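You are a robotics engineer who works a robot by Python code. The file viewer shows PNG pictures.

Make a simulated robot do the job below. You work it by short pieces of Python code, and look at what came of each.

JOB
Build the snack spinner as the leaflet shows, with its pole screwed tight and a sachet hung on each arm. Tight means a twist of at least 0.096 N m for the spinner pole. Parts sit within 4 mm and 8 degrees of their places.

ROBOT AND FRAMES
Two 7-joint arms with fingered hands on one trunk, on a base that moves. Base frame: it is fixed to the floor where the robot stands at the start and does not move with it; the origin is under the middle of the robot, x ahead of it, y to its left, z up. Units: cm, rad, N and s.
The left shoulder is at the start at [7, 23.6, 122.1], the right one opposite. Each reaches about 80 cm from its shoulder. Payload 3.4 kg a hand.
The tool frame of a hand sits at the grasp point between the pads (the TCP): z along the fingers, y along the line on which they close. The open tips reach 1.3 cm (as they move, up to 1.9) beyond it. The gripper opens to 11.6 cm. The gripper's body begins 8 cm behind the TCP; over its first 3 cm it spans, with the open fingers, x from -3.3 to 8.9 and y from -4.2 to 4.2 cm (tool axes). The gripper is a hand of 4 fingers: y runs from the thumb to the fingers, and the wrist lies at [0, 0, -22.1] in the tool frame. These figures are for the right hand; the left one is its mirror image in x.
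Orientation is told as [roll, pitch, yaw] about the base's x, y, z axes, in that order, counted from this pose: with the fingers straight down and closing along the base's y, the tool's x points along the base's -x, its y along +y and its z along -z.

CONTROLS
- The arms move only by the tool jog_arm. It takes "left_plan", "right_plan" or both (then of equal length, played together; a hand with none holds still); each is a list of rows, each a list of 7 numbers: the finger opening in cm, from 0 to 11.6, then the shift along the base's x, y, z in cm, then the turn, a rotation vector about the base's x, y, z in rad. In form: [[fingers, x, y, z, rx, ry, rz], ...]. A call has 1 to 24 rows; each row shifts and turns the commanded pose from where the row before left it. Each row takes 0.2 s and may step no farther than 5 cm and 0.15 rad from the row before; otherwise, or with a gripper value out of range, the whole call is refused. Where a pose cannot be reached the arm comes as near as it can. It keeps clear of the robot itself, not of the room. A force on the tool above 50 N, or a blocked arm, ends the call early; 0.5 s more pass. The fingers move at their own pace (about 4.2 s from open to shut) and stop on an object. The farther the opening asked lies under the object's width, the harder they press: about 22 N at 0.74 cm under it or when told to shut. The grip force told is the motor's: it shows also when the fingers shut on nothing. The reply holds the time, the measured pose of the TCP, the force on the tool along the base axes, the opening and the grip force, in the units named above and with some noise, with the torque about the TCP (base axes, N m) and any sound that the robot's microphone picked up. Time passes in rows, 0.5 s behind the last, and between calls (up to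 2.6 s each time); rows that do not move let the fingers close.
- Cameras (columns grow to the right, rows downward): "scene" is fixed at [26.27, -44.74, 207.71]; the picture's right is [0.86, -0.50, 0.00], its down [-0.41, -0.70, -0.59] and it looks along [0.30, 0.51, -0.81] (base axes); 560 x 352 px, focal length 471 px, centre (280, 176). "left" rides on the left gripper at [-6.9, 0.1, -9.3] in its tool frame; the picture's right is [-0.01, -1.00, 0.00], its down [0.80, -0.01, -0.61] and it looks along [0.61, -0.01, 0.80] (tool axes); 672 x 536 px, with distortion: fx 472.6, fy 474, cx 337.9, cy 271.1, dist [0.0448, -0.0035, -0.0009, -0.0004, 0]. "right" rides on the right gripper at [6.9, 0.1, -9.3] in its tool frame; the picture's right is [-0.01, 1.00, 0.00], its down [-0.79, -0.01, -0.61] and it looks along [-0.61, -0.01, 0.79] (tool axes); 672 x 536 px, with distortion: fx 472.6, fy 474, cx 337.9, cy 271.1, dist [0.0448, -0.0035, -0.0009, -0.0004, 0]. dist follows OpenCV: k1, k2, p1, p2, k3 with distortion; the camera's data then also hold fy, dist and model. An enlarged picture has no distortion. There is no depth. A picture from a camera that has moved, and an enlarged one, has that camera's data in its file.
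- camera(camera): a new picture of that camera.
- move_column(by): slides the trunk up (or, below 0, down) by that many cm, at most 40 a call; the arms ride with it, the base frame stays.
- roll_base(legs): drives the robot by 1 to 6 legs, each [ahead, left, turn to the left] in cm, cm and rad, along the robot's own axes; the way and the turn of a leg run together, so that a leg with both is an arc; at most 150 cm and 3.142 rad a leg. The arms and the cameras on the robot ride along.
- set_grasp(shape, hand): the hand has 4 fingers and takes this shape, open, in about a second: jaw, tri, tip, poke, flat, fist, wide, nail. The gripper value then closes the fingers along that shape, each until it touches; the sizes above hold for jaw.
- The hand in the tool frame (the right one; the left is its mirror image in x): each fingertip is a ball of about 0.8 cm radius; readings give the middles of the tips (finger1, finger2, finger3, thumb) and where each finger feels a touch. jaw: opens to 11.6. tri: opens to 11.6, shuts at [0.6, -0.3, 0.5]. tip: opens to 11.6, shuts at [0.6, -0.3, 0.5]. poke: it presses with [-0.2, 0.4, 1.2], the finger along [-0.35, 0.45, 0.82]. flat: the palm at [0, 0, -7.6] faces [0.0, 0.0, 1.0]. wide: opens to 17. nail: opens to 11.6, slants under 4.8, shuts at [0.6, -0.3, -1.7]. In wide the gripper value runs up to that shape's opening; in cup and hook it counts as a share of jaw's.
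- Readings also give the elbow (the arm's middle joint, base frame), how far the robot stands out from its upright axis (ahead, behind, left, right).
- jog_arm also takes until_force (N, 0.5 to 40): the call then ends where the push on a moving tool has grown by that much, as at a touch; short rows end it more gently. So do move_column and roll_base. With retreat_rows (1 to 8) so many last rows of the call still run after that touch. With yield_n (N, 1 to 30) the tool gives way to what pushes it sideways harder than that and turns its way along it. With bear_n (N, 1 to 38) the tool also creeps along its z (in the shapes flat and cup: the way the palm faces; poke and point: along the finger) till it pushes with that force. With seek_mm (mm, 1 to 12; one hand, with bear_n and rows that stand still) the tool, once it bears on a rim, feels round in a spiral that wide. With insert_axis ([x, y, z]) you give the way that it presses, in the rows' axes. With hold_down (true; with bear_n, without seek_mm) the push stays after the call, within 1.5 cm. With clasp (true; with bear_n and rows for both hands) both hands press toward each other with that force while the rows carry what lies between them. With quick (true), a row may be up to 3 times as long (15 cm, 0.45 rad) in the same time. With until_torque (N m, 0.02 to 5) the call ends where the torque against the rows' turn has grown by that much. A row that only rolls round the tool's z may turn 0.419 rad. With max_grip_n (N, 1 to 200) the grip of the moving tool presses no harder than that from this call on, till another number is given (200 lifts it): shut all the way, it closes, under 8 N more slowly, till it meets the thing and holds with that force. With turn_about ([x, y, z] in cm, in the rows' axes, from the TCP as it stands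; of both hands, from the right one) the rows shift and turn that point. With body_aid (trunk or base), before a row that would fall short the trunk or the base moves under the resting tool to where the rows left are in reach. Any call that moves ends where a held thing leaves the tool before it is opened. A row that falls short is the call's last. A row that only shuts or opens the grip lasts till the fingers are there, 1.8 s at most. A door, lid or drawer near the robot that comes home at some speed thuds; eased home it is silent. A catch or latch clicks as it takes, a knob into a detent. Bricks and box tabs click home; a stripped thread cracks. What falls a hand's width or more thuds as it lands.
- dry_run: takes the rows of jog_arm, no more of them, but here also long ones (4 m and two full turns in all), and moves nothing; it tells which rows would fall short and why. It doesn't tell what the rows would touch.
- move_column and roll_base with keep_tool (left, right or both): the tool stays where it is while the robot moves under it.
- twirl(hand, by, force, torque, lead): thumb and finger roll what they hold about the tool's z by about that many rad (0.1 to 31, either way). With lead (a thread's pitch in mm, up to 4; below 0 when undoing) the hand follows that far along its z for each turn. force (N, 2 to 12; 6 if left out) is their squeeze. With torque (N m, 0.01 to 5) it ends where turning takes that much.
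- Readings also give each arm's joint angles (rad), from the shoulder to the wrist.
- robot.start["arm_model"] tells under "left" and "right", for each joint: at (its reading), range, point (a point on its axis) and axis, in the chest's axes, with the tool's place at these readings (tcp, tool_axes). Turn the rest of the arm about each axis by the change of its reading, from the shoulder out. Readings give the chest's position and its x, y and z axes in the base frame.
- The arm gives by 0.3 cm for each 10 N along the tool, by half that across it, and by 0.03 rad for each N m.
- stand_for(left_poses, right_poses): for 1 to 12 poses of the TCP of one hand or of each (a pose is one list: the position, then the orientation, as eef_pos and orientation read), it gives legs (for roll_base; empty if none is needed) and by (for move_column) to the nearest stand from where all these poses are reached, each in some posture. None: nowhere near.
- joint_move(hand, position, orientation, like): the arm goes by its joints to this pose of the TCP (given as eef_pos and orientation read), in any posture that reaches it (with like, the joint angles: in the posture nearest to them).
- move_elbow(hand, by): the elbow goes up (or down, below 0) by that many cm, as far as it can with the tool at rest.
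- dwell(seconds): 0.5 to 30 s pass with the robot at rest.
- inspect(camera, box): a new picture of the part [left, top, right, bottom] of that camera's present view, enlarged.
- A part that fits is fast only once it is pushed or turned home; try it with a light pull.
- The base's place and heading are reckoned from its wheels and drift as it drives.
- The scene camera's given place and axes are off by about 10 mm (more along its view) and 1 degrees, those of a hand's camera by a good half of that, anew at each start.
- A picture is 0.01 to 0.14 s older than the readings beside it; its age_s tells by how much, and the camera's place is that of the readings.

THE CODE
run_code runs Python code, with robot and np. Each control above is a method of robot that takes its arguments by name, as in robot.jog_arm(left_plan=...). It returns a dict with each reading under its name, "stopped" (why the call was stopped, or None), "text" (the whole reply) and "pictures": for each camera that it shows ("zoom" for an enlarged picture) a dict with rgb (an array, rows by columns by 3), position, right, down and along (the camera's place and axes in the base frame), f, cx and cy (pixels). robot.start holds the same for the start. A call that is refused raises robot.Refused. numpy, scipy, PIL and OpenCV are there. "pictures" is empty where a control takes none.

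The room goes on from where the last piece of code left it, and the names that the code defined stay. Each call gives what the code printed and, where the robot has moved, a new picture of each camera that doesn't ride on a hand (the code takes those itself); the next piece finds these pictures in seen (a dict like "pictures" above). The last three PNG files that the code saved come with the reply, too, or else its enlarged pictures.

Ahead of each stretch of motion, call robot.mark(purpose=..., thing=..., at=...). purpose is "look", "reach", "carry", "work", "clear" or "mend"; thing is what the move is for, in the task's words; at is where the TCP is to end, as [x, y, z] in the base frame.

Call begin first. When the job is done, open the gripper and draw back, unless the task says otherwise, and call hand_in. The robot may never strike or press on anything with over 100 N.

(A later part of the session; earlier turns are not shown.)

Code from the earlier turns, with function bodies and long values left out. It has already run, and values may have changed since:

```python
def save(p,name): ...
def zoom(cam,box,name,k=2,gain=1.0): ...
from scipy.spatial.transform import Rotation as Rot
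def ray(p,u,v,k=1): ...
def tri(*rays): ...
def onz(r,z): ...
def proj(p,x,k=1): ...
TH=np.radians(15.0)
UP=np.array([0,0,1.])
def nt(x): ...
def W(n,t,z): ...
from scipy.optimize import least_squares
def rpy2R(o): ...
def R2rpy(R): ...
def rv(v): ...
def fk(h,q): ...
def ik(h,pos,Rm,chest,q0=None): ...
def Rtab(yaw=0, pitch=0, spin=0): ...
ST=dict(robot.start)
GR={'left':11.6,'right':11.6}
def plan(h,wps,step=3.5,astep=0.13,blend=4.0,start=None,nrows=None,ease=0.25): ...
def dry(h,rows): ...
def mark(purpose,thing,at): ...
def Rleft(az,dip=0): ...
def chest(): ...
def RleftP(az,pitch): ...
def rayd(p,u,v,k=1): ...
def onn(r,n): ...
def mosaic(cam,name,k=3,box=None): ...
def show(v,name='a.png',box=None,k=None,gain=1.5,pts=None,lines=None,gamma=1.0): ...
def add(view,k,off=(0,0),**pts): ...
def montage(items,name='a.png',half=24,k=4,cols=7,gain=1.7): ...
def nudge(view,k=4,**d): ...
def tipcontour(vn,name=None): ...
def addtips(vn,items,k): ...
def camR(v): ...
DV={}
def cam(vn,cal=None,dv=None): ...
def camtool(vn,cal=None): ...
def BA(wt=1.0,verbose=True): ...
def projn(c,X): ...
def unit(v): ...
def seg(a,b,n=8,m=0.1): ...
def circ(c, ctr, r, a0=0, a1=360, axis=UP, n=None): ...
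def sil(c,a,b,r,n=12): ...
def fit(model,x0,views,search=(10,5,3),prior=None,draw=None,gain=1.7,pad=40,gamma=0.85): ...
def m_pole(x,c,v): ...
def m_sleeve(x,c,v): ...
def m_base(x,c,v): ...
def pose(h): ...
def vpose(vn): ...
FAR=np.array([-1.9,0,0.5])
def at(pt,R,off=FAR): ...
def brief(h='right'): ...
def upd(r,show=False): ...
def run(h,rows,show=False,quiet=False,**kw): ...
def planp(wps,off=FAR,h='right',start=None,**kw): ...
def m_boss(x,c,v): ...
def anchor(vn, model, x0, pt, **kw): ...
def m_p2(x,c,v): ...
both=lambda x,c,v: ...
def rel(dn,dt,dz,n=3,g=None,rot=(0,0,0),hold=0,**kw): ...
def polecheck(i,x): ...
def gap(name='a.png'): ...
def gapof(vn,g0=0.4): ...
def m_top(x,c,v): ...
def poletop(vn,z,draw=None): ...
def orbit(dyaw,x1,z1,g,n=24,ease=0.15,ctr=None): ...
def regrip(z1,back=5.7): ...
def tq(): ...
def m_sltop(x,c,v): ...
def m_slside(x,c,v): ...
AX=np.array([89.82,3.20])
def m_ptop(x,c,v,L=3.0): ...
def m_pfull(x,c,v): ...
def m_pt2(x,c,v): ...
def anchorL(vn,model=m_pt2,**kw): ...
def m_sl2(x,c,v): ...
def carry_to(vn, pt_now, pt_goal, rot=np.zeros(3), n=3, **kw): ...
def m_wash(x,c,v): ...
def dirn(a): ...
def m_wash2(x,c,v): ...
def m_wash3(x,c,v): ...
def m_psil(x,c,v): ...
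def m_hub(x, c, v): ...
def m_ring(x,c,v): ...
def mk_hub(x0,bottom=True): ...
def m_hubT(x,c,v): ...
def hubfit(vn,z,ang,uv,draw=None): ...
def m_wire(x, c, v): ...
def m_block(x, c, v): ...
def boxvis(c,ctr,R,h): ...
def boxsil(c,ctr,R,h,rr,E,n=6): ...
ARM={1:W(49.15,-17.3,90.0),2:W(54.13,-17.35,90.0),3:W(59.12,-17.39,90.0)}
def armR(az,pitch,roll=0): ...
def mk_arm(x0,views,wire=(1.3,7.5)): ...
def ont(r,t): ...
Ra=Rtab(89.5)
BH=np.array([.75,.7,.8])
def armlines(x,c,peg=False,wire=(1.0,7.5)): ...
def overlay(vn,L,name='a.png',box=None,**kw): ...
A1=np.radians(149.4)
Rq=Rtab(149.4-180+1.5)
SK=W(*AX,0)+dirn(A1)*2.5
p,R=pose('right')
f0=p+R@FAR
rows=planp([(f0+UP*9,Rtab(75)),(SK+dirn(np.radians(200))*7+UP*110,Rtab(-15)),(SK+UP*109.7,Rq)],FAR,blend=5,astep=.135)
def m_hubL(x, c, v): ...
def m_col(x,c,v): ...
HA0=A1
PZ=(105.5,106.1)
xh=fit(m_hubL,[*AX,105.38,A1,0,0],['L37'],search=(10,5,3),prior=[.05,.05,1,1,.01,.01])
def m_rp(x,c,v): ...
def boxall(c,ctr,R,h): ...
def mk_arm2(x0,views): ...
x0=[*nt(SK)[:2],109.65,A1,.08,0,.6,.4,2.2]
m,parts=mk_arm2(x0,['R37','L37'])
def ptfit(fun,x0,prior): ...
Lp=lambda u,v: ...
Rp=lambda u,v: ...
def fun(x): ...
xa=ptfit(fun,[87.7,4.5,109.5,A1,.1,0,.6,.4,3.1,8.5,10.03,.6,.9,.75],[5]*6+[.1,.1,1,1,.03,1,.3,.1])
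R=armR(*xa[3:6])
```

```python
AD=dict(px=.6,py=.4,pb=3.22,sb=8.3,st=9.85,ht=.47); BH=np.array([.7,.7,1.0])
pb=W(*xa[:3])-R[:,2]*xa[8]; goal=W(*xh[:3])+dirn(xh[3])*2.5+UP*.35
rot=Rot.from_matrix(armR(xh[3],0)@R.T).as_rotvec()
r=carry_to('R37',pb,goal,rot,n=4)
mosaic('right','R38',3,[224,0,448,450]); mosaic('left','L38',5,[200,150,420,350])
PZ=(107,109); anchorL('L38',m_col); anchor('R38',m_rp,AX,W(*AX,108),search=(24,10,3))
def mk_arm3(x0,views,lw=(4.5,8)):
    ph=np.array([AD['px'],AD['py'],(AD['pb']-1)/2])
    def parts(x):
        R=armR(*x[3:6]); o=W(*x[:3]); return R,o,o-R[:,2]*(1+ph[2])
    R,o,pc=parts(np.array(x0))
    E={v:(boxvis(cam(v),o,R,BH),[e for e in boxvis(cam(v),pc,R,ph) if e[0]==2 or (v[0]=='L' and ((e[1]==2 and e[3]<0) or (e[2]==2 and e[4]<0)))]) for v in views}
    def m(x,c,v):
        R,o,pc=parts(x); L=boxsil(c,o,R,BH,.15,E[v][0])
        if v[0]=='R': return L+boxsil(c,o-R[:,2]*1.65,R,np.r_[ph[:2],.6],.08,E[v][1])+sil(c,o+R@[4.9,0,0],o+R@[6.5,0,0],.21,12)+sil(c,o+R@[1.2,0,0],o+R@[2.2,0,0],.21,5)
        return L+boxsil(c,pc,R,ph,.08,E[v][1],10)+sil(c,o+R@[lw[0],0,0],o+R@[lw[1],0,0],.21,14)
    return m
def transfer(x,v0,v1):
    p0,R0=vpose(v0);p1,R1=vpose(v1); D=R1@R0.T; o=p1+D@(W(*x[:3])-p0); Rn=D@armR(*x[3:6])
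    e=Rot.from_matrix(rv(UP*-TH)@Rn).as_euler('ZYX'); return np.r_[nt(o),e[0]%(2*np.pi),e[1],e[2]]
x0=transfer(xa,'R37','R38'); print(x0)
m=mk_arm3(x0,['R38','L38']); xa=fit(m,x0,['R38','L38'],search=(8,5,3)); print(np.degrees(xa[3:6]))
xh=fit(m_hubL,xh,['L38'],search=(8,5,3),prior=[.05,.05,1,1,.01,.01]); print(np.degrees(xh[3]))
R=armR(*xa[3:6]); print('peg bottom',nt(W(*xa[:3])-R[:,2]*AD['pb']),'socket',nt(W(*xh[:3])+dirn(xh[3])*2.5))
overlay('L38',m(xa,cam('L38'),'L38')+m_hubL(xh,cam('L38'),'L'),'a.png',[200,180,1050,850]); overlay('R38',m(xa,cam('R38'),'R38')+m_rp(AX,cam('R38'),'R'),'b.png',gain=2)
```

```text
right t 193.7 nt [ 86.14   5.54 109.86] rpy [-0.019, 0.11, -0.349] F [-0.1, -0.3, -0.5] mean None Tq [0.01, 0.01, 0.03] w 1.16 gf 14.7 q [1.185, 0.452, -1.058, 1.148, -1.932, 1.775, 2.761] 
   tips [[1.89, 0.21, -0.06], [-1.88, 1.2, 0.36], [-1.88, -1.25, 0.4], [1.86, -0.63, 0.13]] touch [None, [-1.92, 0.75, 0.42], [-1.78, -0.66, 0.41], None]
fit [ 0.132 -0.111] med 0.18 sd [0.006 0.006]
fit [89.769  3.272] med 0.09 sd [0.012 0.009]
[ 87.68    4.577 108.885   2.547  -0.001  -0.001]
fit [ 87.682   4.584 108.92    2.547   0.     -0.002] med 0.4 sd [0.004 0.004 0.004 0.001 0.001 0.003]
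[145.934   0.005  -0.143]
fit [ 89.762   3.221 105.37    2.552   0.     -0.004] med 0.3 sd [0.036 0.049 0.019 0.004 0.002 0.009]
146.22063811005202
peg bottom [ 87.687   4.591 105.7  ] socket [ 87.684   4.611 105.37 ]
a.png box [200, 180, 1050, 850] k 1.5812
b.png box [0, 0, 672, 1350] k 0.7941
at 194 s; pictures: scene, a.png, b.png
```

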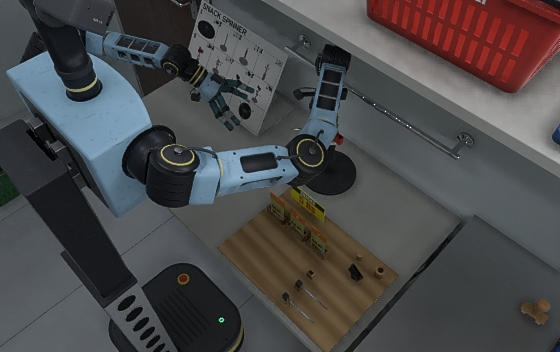

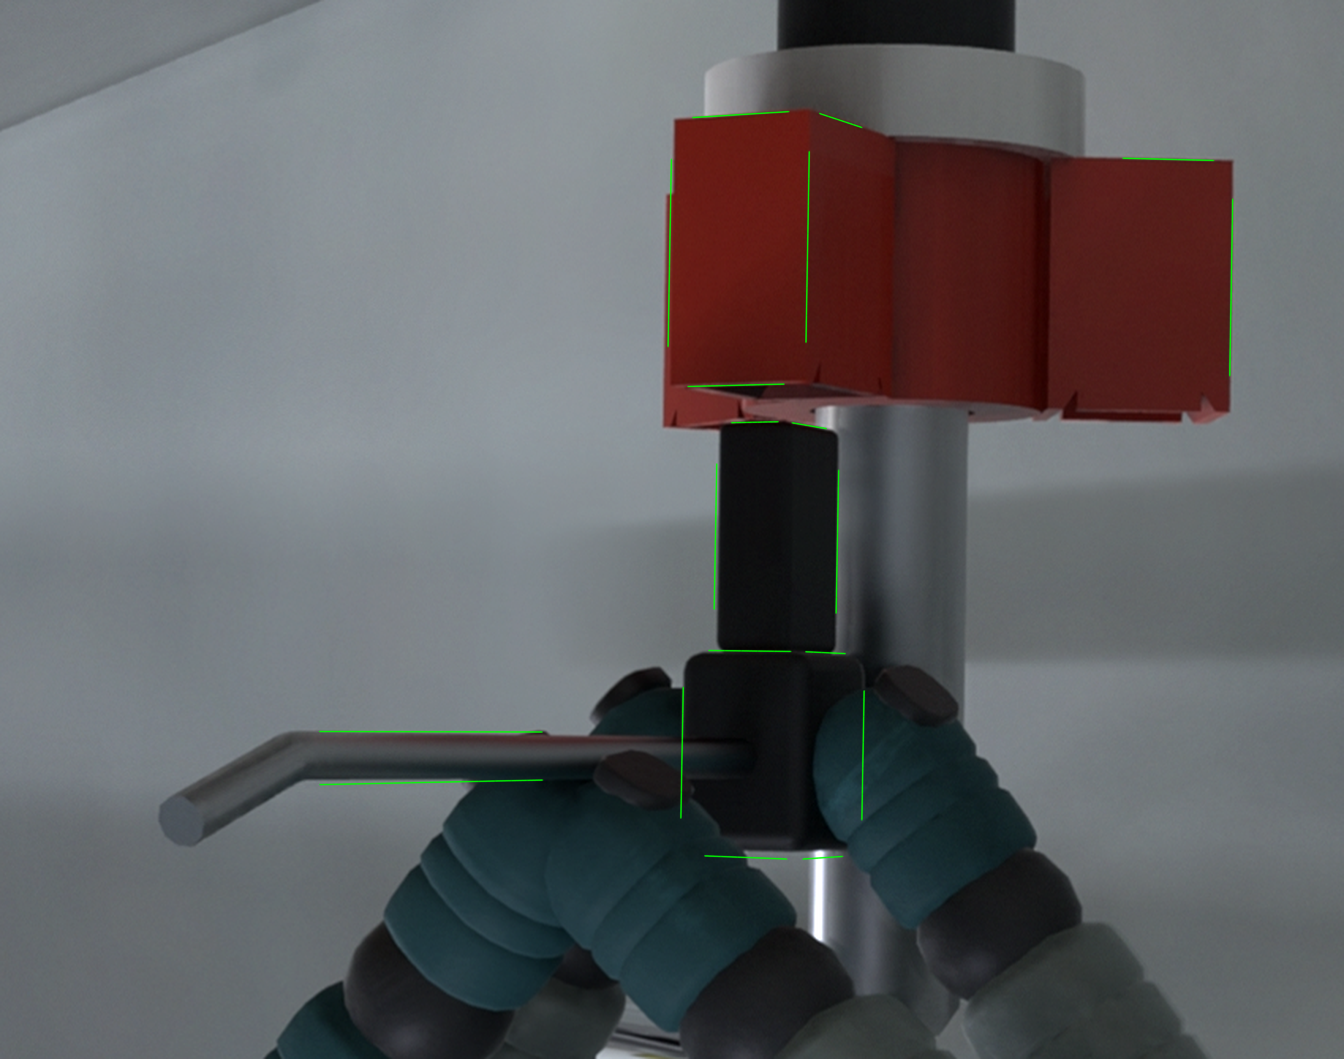

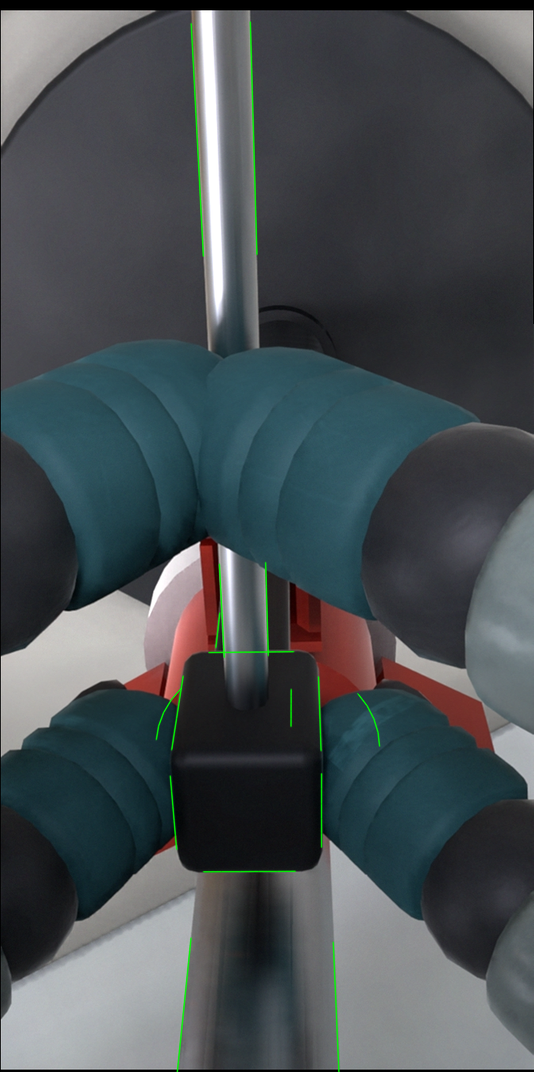

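```python
g=GR['right']
rows=[[g,0,0,-.15,0,0,0]]*5+[[g,0,0,-.3,0,0,0]]*5+[[g,0,0,-.12,0,0,0]]*8
r=run('right',rows,until_force=6)
mosaic('left','L39',5,[200,150,420,350]); show('L39','a.png',[200,180,1050,850])
```

```text
STOPPED: stopped in row 18 (right hand): the force on the tool changed by as much as was asked; the commanded pose now lies on the row's line, as far along as the tool got
>> stopped in row 18 (right hand): the force on the tool changed by as much as was asked; the commanded pose now lies on the row's line, as far along as the tool got
right t 197.8 nt [ 86.12   5.56 107.11] rpy [-0.018, 0.106, -0.349] F [0.0, 0.2, 1.7] mean None Tq [0.0, -0.03, -0.02] w 1.21 gf 15.2 q [1.15, 0.445, -1.077, 1.124, -1.951, 1.719, 2.745] 
   tips [[1.89, 0.21, -0.06], [-1.89, 1.12, 0.3], [-1.88, -1.25, 0.4], [1.86, -0.63, 0.13]] touch [None, [-1.92, 0.7, 0.28], [-1.73, -0.7, 0.39], None]
a.png box [200, 180, 1050, 850] k 1.5812
at 198 s; pictures: scene, a.png
```

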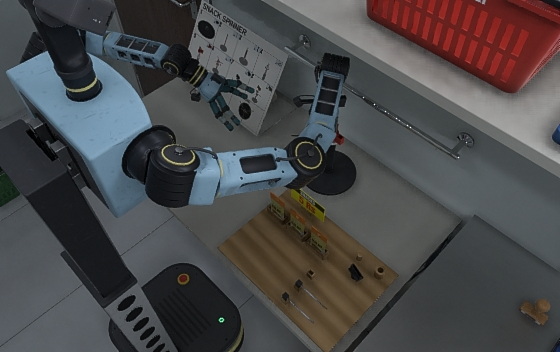

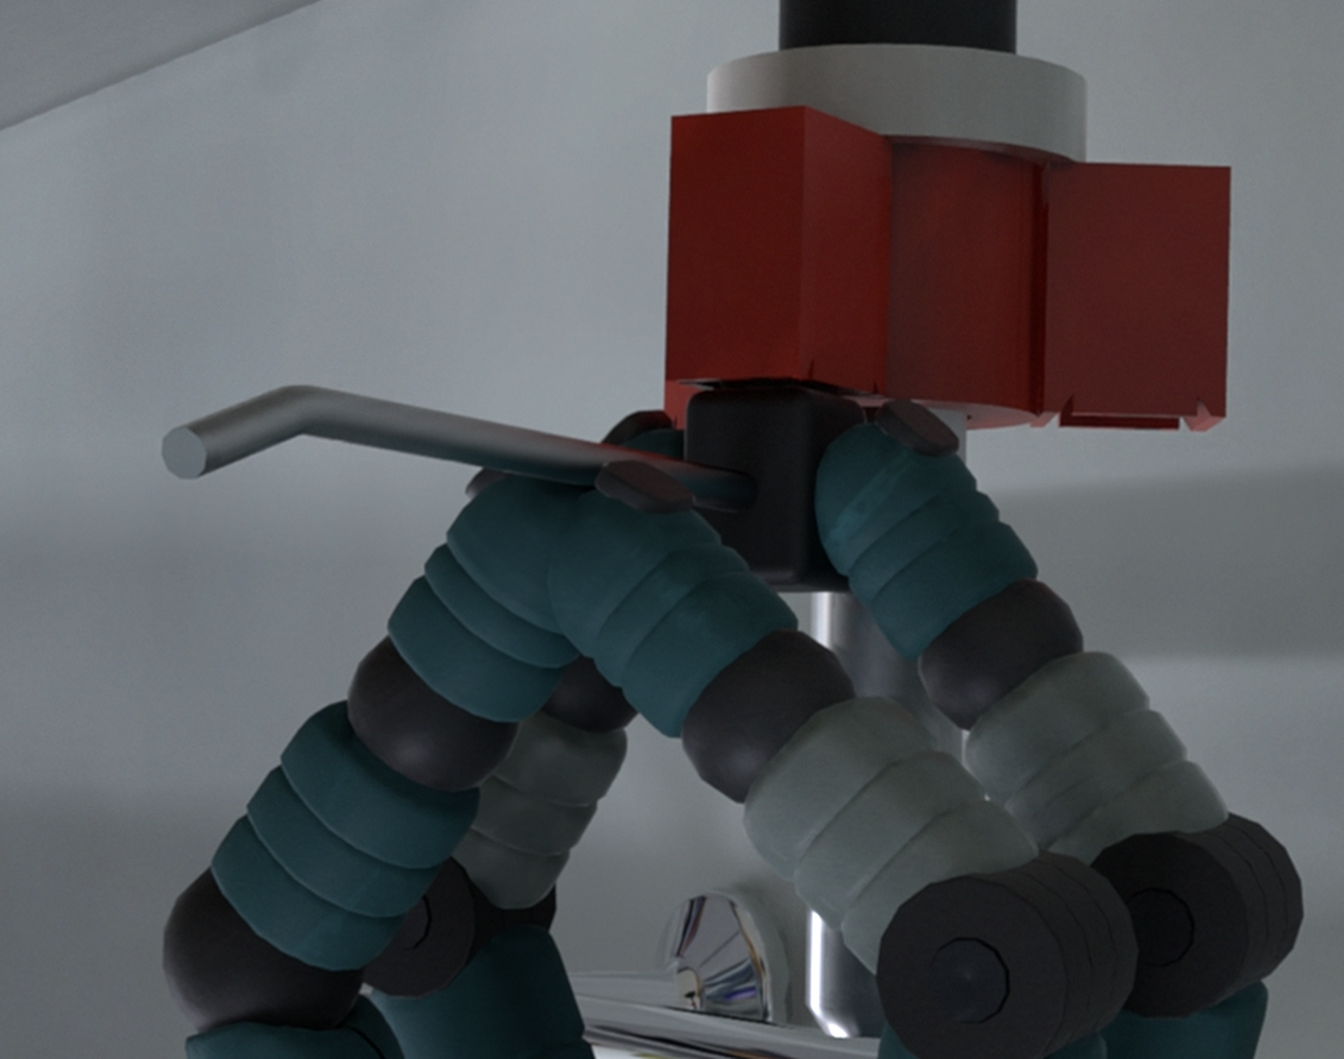

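```python
p,R=pose('right'); m0=p+R@FAR; u=dirn(np.radians(146)); mark('clear','spinner arm',p+UP*4+u*4)
run('right',[[3.2,0,0,0,0,0,0]])
if ST.get('right_touch'): upd(robot.dwell(seconds=0.5)); brief()
assert not ST.get('right_touch')
mark('reach','spinner arm',at(ARM[2],Ra))
rows=planp([(m0+UP*3.2+u*1.0,R),(m0+UP*4+dirn(np.radians(175))*6,Rtab(-20)),(ARM[2]+W(4,0,13),Rtab(80)),(ARM[2]+UP*3,Ra,3.2)],FAR,blend=3,astep=.135); print(len(rows)); dry('right',rows)
r=run('right',rows)
mosaic('right','R40',3,[224,0,448,400]); overlay('R40',armlines([*nt(ARM[2])[:2],89.9,np.radians(-90.5),.04],cam('R40')),gain=2.2,gamma=.8)
mosaic('left','L40',5,[200,150,420,350]); show('L40','b.png',[200,180,1050,850],k=1)
mosaic('scene','S40',6,[283,105,376,163]); show('S40','c.png',k=2)
```

```text
right t 199.1 nt [ 86.05   5.66 107.07] rpy [-0.02, 0.108, -0.349] F [0.7, -0.6, -0.3] mean [-0.1, 0.03, 0.76] Tq [0.02, 0.01, 0.0] w 3.14 gf 0.1 q [1.148, 0.447, -1.077, 1.126, -1.951, 1.719, 2.745] 
   tips [[1.9, 2.26, 0.42], [-1.91, 2.4, 0.49], [-1.95, -2.45, 0.52], [1.71, -2.27, 0.37]] touch None
24
every row is in reach
right fingertips at the last pose, as now bent (base frame): [[55.5, -6.9, 93.1], [54.4, -3.3, 93.0], [59.1, -2.1, 93.0], [59.9, -5.7, 93.1]]
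right t 205.0 nt [ 54.01 -19.3   93.62] rpy [0.004, 0.0, 1.82] F [0.7, -0.4, 1.0] mean None Tq [-0.04, -0.02, -0.03] w 3.08 gf 0.1 q [0.49, 1.749, -1.4, 2.101, -1.967, 0.726, 0.552] 
   tips [[1.9, 2.26, 0.42], [-1.91, 2.4, 0.49], [-1.95, -2.45, 0.52], [1.79, -2.43, 0.5]] touch None
a.png box [0, 0, 672, 1200] k 0.8933
b.png box [200, 180, 1050, 850] k 1
c.png box [0, 0, 558, 348] k 2
at 205 s; pictures: scene, a.png, b.png, c.png
```

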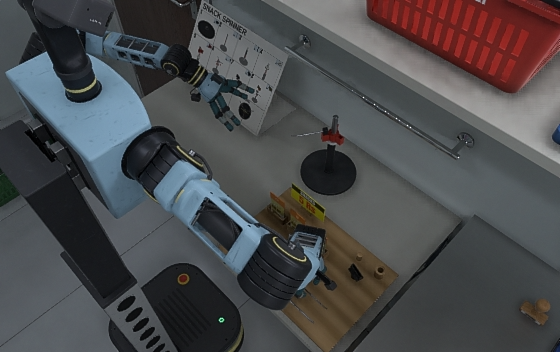

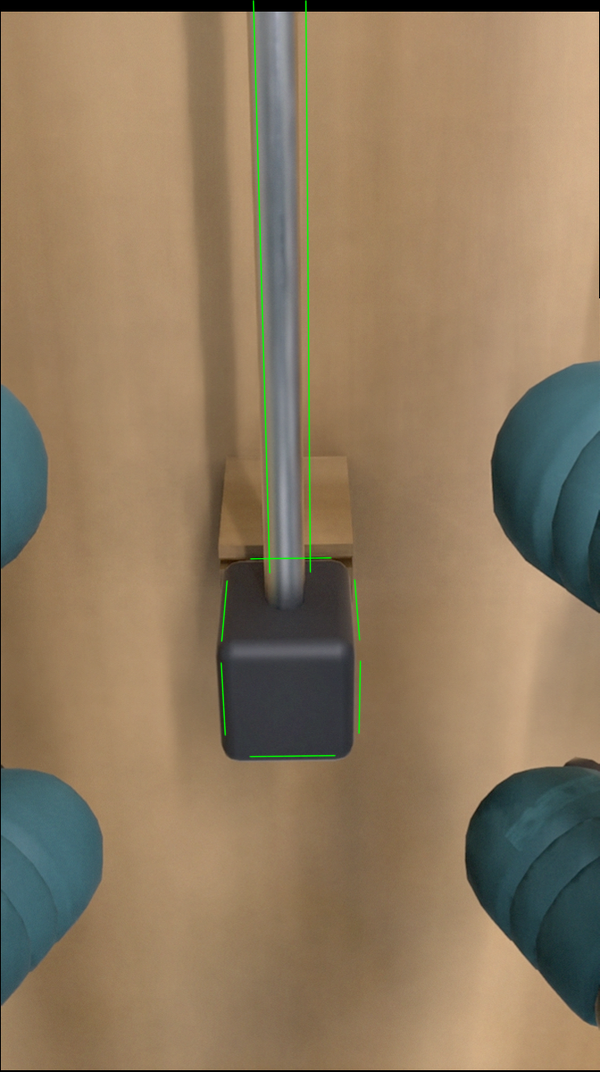

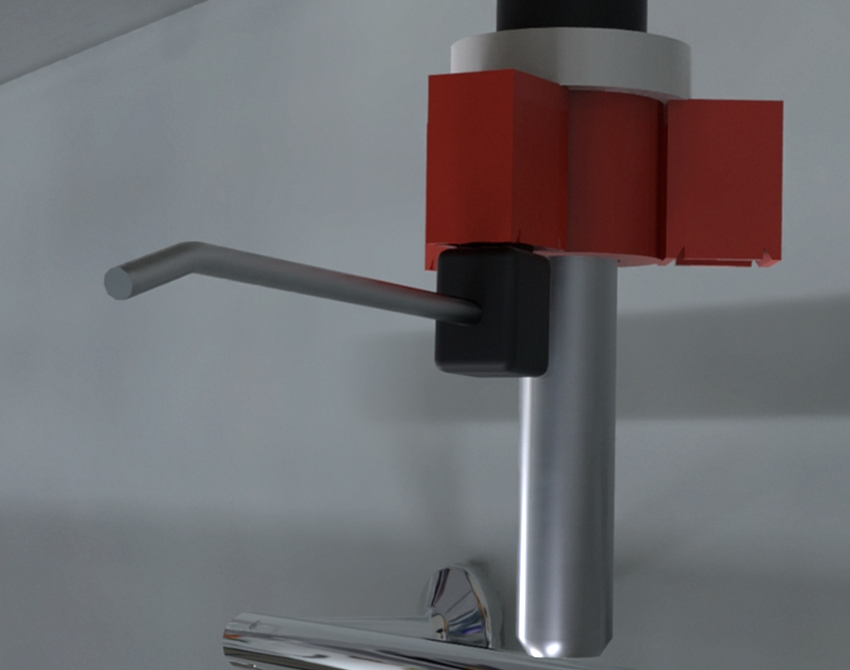

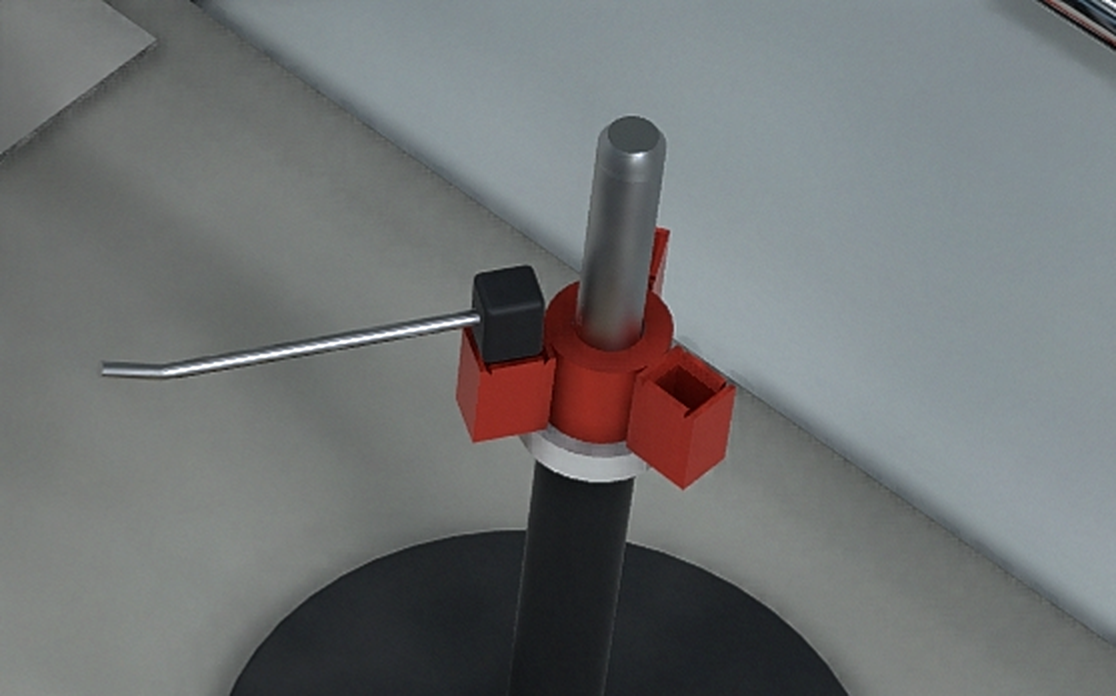

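```python
PZ=(108,111); anchorL('L40',m_col)
xh=fit(m_hubL,xh,['L40'],search=(8,5,3),prior=[.05,.05,1,1,.02,.02]); print(np.degrees(xh[3]))
Ra=Rtab(89.5,-4)
r=run('right',planp([(W(54.175,-17.33,90.1),Ra,2.8)],FAR,step=1.1,start=vpose('R40')))
mosaic('right','R41',3,[224,0,448,400]); show('R41',gain=2)
```

```text
fit [ 0.149 -0.145] med 0.47 sd [0.007 0.006]
fit [ 89.84    3.026 105.345   2.563   0.002   0.001] med 0.21 sd [0.067 0.095 0.027 0.005 0.002 0.01 ]
146.8205988795102
right t 206.2 nt [ 54.19 -19.35  90.83] rpy [-0.001, 0.071, 1.823] F [-0.1, 0.0, 0.1] mean None Tq [0.0, -0.01, 0.03] w 2.78 gf 0.0 q [0.464, 1.651, -1.422, 2.061, -2.166, 0.764, 0.717] 
   tips [[1.85, 2.15, 0.41], [-1.87, 2.24, 0.49], [-1.93, -2.25, 0.5], [1.74, -2.31, 0.49]] touch None
a.png box [0, 0, 672, 1200] k 0.8933
at 206 s; pictures: scene, a.png
```

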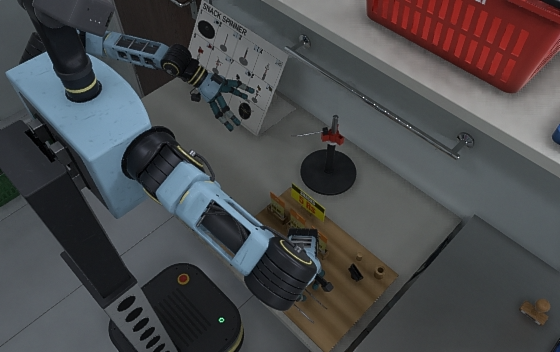

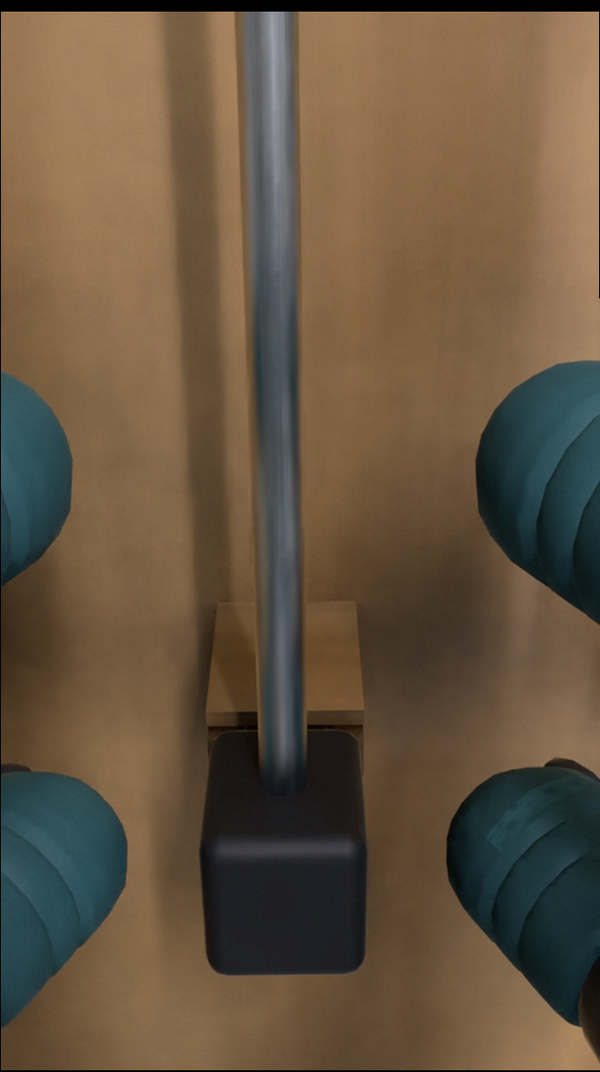

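```python
r=run('right',[[0.65,0,0,0,0,0,0]]*2,max_grip_n=14)
assert ST['right_touch'][1] and ST['right_touch'][2]
A2=np.radians(266.3); SK=W(*AX,0)+dirn(A2)*2.5; Rq=Rtab(86.3-.8,-6.5)
mark('carry','spinner arm',at(SK+UP*106.6,Rq))
p,R=pose('right'); f0=p+R@FAR
rows=planp([(f0+UP*12,R),(SK+dirn(np.radians(225))*7+UP*110,Rq),(SK+UP*109.6,Rq)],FAR,blend=5,step=3); print(len(rows)); dry('right',rows)
r=run('right',rows)
def armcheck(i,xprev,vprev,xh,k,lw=(4.5,8)):
    rn,ln=f'R{i}',f'L{i}'
    mosaic('right',rn,3,[224,0,448,450]); mosaic('left',ln,5,[200,150,420,350])
    anchorL(ln,m_col); anchor(rn,m_rp,AX,W(*AX,108),search=(24,10,3))
    x0=transfer(xprev,vprev,rn); print(x0)
    m=mk_arm3(x0,[rn,ln],lw); xa=fit(m,x0,[rn,ln],search=(10,6,3)); print(np.degrees(xa[3:6]))
    xh=fit(m_hubL,np.r_[AX,xh[2:]],[ln],search=(8,5,3),prior=[.03,.03,1,1,.01,.01]); print(np.degrees(xh[3])+120*k)
    R=armR(*xa[3:6]); print('peg bottom',nt(W(*xa[:3])-R[:,2]*AD['pb']),'socket',nt(W(*xh[:3])+dirn(xh[3]+k*2*np.pi/3)*2.5))
    overlay(ln,m(xa,cam(ln),ln)+m_hubL(xh,cam(ln),'L')+m_col([0,0],cam(ln),ln),'a.png',[300,180,1050,850]); overlay(rn,m(xa,cam(rn),rn)+m_rp(AX,cam(rn),'R'),'b.png',gain=2)
    return xa,xh
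XA38=xa.copy(); PZ=(105.7,107.5)
xa,xh=armcheck(42,XA38,'R38',xh,1)
```

```text
right t 207.9 nt [ 54.2  -19.36  90.84] rpy [0.0, 0.072, 1.82] F [0.1, -0.2, 0.5] mean [0.09, 0.03, 0.08] Tq [0.0, -0.01, -0.01] w 0.65 gf 0.1 q [0.464, 1.651, -1.422, 2.061, -2.166, 0.763, 0.719] 
   tips [[1.91, 0.77, 0.33], [-1.96, 1.29, 0.46], [-1.87, -1.33, 0.45], [1.87, -0.77, 0.38]] touch [None, [-1.9, 0.75, 0.54], [-1.92, -0.62, 0.56], None]
24
every row is in reach
right fingertips at the last pose, as now bent (base frame): [[86.0, 19.9, 109.9], [84.9, 23.5, 109.5], [87.6, 24.0, 109.5], [88.1, 20.4, 109.9]]
right t 214.3 nt [ 89.37  -1.19 110.25] rpy [-0.004, 0.115, 1.758] F [-0.9, 0.5, 0.2] mean None Tq [-0.01, 0.03, -0.08] w 0.55 gf 0.0 q [1.225, 0.49, -1.087, 1.079, -2.091, 1.745, 0.541] 
   tips [[1.94, 1.1, 0.46], [-1.95, 1.16, 0.47], [-1.86, -1.18, 0.55], [1.78, -1.12, 0.52]] touch [None, [-1.82, 0.71, 0.46], [-1.91, -0.68, 0.44], None]
fit [ 0.232 -0.078] med 0.33 sd [0.006 0.007]
fit [89.814  3.51 ] med 0.13 sd [0.004 0.027]
[ 89.56    0.508 109.242   4.652  -0.025  -0.019]
fit [ 89.525   0.553 109.137   4.658  -0.026  -0.015] med 0.47 sd [0.004 0.007 0.006 0.001 0.002 0.002]
[266.87   -1.516  -0.857]
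fit [ 89.836   3.079 105.355   2.56    0.001   0.002] med 0.21 sd [0.051 0.071 0.02  0.004 0.002 0.007]
266.6934430968721
peg bottom [ 89.473   0.471 105.918] socket [ 89.692   0.583 105.355]
a.png box [300, 180, 1050, 850] k 1.6
b.png box [0, 0, 672, 1350] k 0.7941
at 214 s; pictures: scene, a.png, b.png
```

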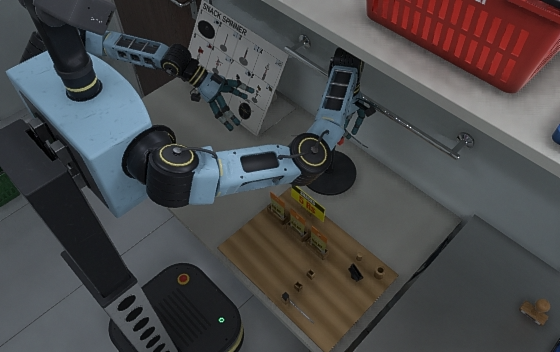

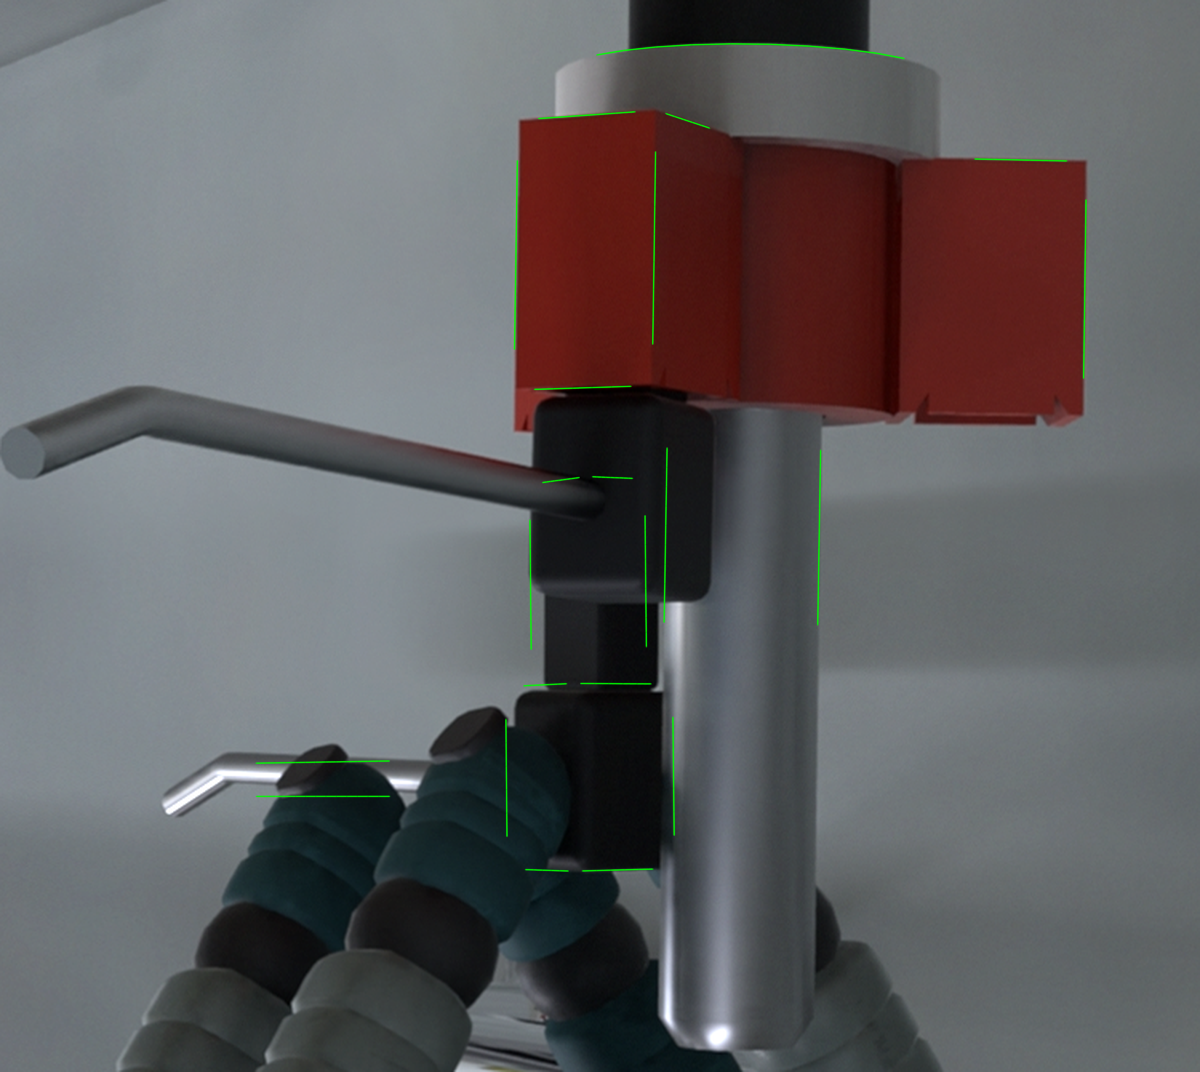

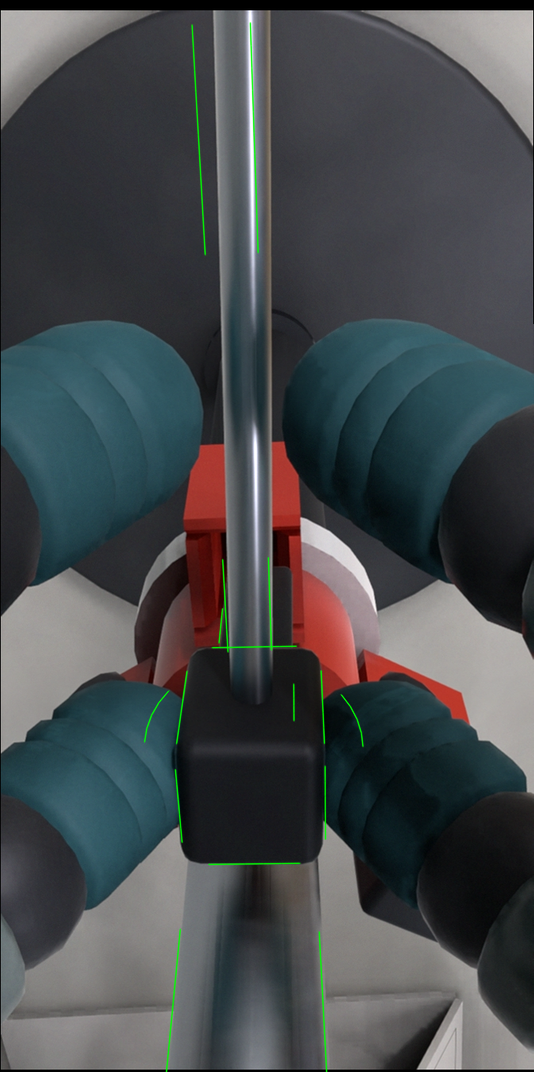

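```python
DV.pop('R42'); PZ=(108.2,111.3); anchorL('L42',m_col)
show('R42','a.png',[150,520,520,880],gain=2.5,gamma=.8)
```

```text
fit [ 0.244 -0.078] med 0.29 sd [0.006 0.007]
a.png box [150, 520, 520, 880] k 2.9778
at 214 s; pictures: a.png
```

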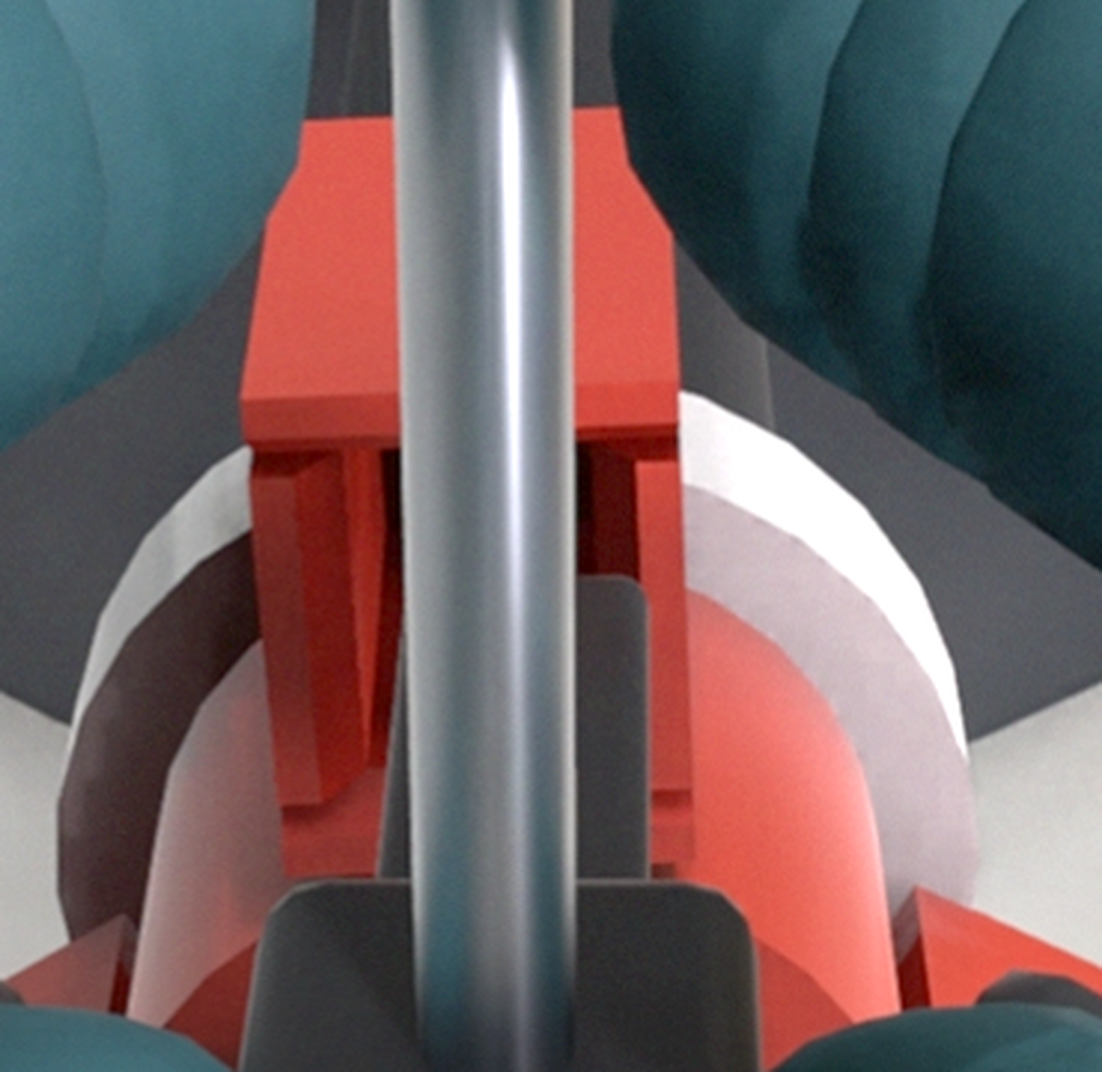

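```python
Zp=lambda u,v: np.array([u,v])/2.9778+[150,520]; Lp=lambda u,v: np.array([u,v])/1.6+[300,180]
def fs(x):
    o=W(*x[:3]); u=dirn(x[3]); w=np.cross(UP,u); P=lambda a,b,c=0: o+u*a+w*b+UP*c
    return [('R42',P(3.446,.746),Zp(241,400)),('R42',P(3.446,-.746),Zp(680,381)),('R42',P(1.56,-.746),Zp(694,862)),('R42',P(1.56,.746),Zp(286,878)),('R42',np.array([P(3.446,1,-2.6),P(3.446,-1,-2.6)]),Zp(460,114))]
xs_=ptfit(fs,[*AX,105.36,A2],[1,1,.1,1]); print(np.degrees(xs_[3]))
DV['R42']=np.r_[W(*AX,105.36)-W(*xs_[:3]),0,0,0]
def fa(x):
    R=armR(*x[3:6]); o=W(*x[:3]); P=lambda *a: o+R@np.array(a); px,py,pb=.6,.4,3.22; wl=np.array([P(1,0,0),P(6,0,0)]); ln=lambda a,b: np.array([P(*a),P(*b)])
    return [('R42',wl,Rp(243,15)),('R42',wl,Zp(482,10)),('R42',wl,Zp(496,1000)),('R42',P(-.66,0,.93),Rp(253,863)),('R42',ln((.66,1,-.96),(.66,-1,-.96)),Zp(500,882)),
      ('R42',ln((px-.02,1,-pb+.02),(px-.02,-1,-pb+.02)),Zp(600,576)),('R42',ln((px-.08,-py,-pb),(px-.08,-py,0)),Zp(648,610)),('R42',ln((px-.08,py,-pb),(px-.08,py,0)),Zp(377,860)),
      ('L42',P(8.3,0,0),Lp(228,768)),('L42',P(9.85,0,.47),Lp(168,808)),('L42',ln((0,0,0),(0,0,-3)),Lp(602,610)),('L42',P(0,0,-1),Lp(601,690))]
xa=ptfit(fa,xa,[5]*6); print(np.degrees(xa[3:6]))
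R=armR(*xa[3:6]); pb=W(*xa[:3])-R[:,2]*3.22; sk=W(*AX,105.36)+dirn(xs_[3])*2.5; print('peg bottom',nt(pb),'socket',nt(sk))
```

```text
ptfit [ 89.758   3.25  105.434   4.675] res [-0.2 -0.2  0.1  0.1  0.7 -0.4 -0.6 -0.4 -1.1]
267.8595375583847
ptfit [ 89.583   0.653 109.202   4.633  -0.002  -0.013] res [-0.8 -1.4 -1.1 -1.8  1.2 -0.4  7.3 -0.6 -0.7  7.3  0.6  9.6 -3.2  0.9 -0.5  0.6]
[265.476  -0.108  -0.741]
peg bottom [ 89.541   0.651 105.982] socket [ 89.727   0.702 105.36 ]
at 214 s; pictures: none, as the robot has not moved
```

```python
rot=Rot.from_matrix(armR(np.radians(267.3),0.01)@R.T).as_rotvec()
p,Rt_=vpose('R42'); pn=sk+UP*.3+rv(rot)@(p-pb); d=(pn-p)/3; g=GR['right']
rows=[[g,*d,*(rot/3)]]*3+[[g,0,0,-.15,0,0,0]]*5+[[g,0,0,-.3,0,0,0]]*5+[[g,0,0,-.12,0,0,0]]*8
r=run('right',rows,until_force=4)
mosaic('left','L43',5,[200,150,420,350]); show('L43','a.png',[200,180,1050,850],k=1)
mosaic('right','R43',3,[224,0,448,450]); show('R43','b.png',gain=2)
```

```text
STOPPED: stopped in row 19 (right hand): the force on the tool changed by as much as was asked; the commanded pose now lies on the row's line, as far along as the tool got
>> stopped in row 19 (right hand): the force on the tool changed by as much as was asked; the commanded pose now lies on the row's line, as far along as the tool got
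right t 218.7 nt [ 89.64  -1.1  107.43] rpy [-0.013, 0.102, 1.785] F [-0.3, -1.2, 1.0] mean None Tq [0.01, 0.0, 0.06] w 0.53 gf 0.0 q [1.183, 0.489, -1.103, 1.059, -2.1, 1.67, 0.506] 
   tips [[1.94, 1.1, 0.46], [-1.95, 1.16, 0.47], [-1.86, -1.18, 0.55], [1.78, -1.12, 0.52]] touch [None, [-1.88, 0.74, 0.52], [-1.94, -0.73, 0.56], None]
a.png box [200, 180, 1050, 850] k 1
b.png box [0, 0, 672, 1350] k 0.7941
at 219 s; pictures: scene, a.png, b.png
```

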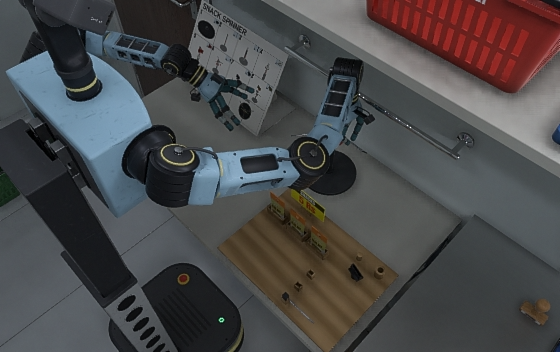

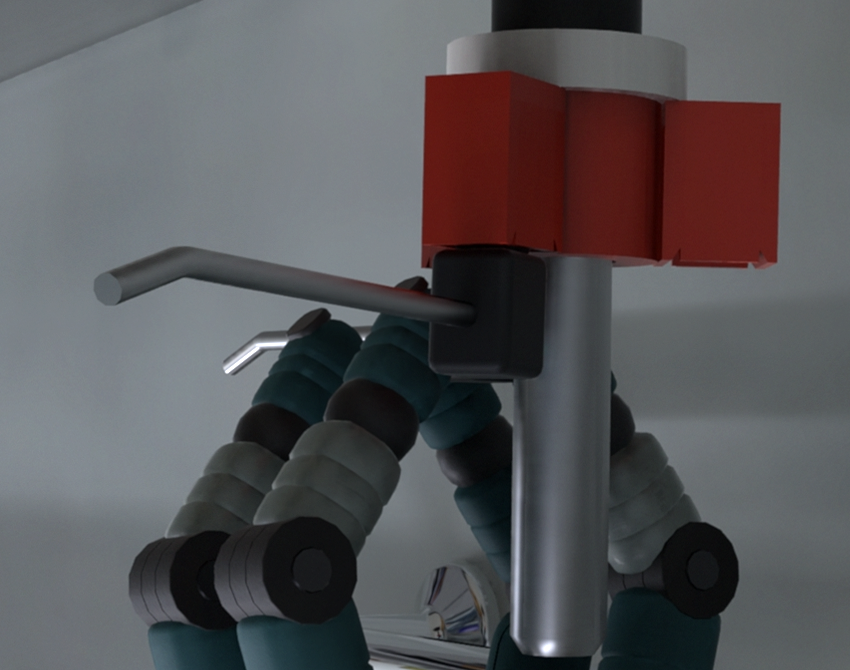

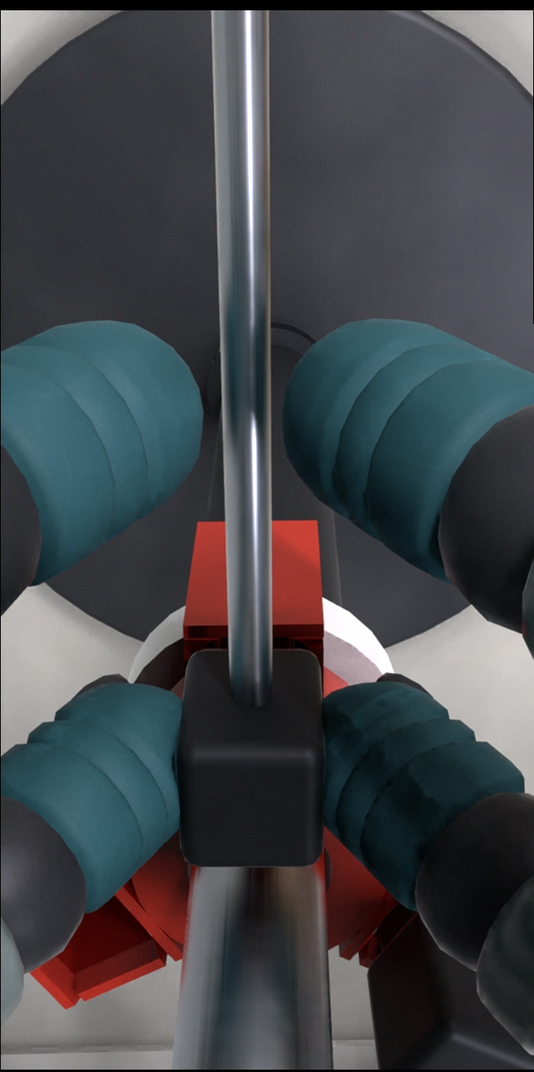

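```python
p42,R42=vpose('R42'); BT=R42.T@(W(*xa[:3])-p42); print(BT); XA42=xa.copy()
p,R=pose('right'); ctr=p+R@BT-dirn(np.radians(267.5))*2.5; print(nt(ctr))
ctr=(ctr+W(*AX,0))/2
rows=orbit(np.radians(-117),None,p[2],GR['right'],n=18,ease=.2,ctr=ctr); rows[0][3]+=.05; dry('right',rows)
mark('work','hub',p+np.array(rows)[:,1:4].sum(0))
r=run('right',rows,until_force=5)
mosaic('left','L44',4,[200,150,520,350]); show('L44','a.png')
mosaic('right','R44',3,[224,0,448,450]); show('R44','b.png',gain=2)
```

```text
[-1.889  0.003  0.674]
[ 89.826   3.19  106.523]
every row is in reach
right fingertips at the last pose, as now bent (base frame): [[80.1, 28.9, 107.0], [83.8, 28.1, 106.6], [83.2, 25.7, 106.7], [79.7, 26.8, 107.0]]
right t 223.2 nt [ 85.94   5.36 107.36] rpy [-0.017, 0.101, -0.254] F [-0.8, -0.1, 2.0] mean None Tq [-0.04, -0.05, 0.0] w 0.52 gf 0.0 q [1.023, 0.37, -0.819, 1.14, -2.187, 1.84, 2.594] 
   tips [[1.94, 1.1, 0.46], [-1.95, 1.16, 0.47], [-1.86, -1.18, 0.55], [1.78, -1.12, 0.52]] touch [None, [-1.86, 0.67, 0.49], [-1.87, -0.64, 0.48], None]
a.png box [0, 0, 1280, 800] k 1.05
b.png box [0, 0, 672, 1350] k 0.7941
at 223 s; pictures: scene, a.png, b.png
```

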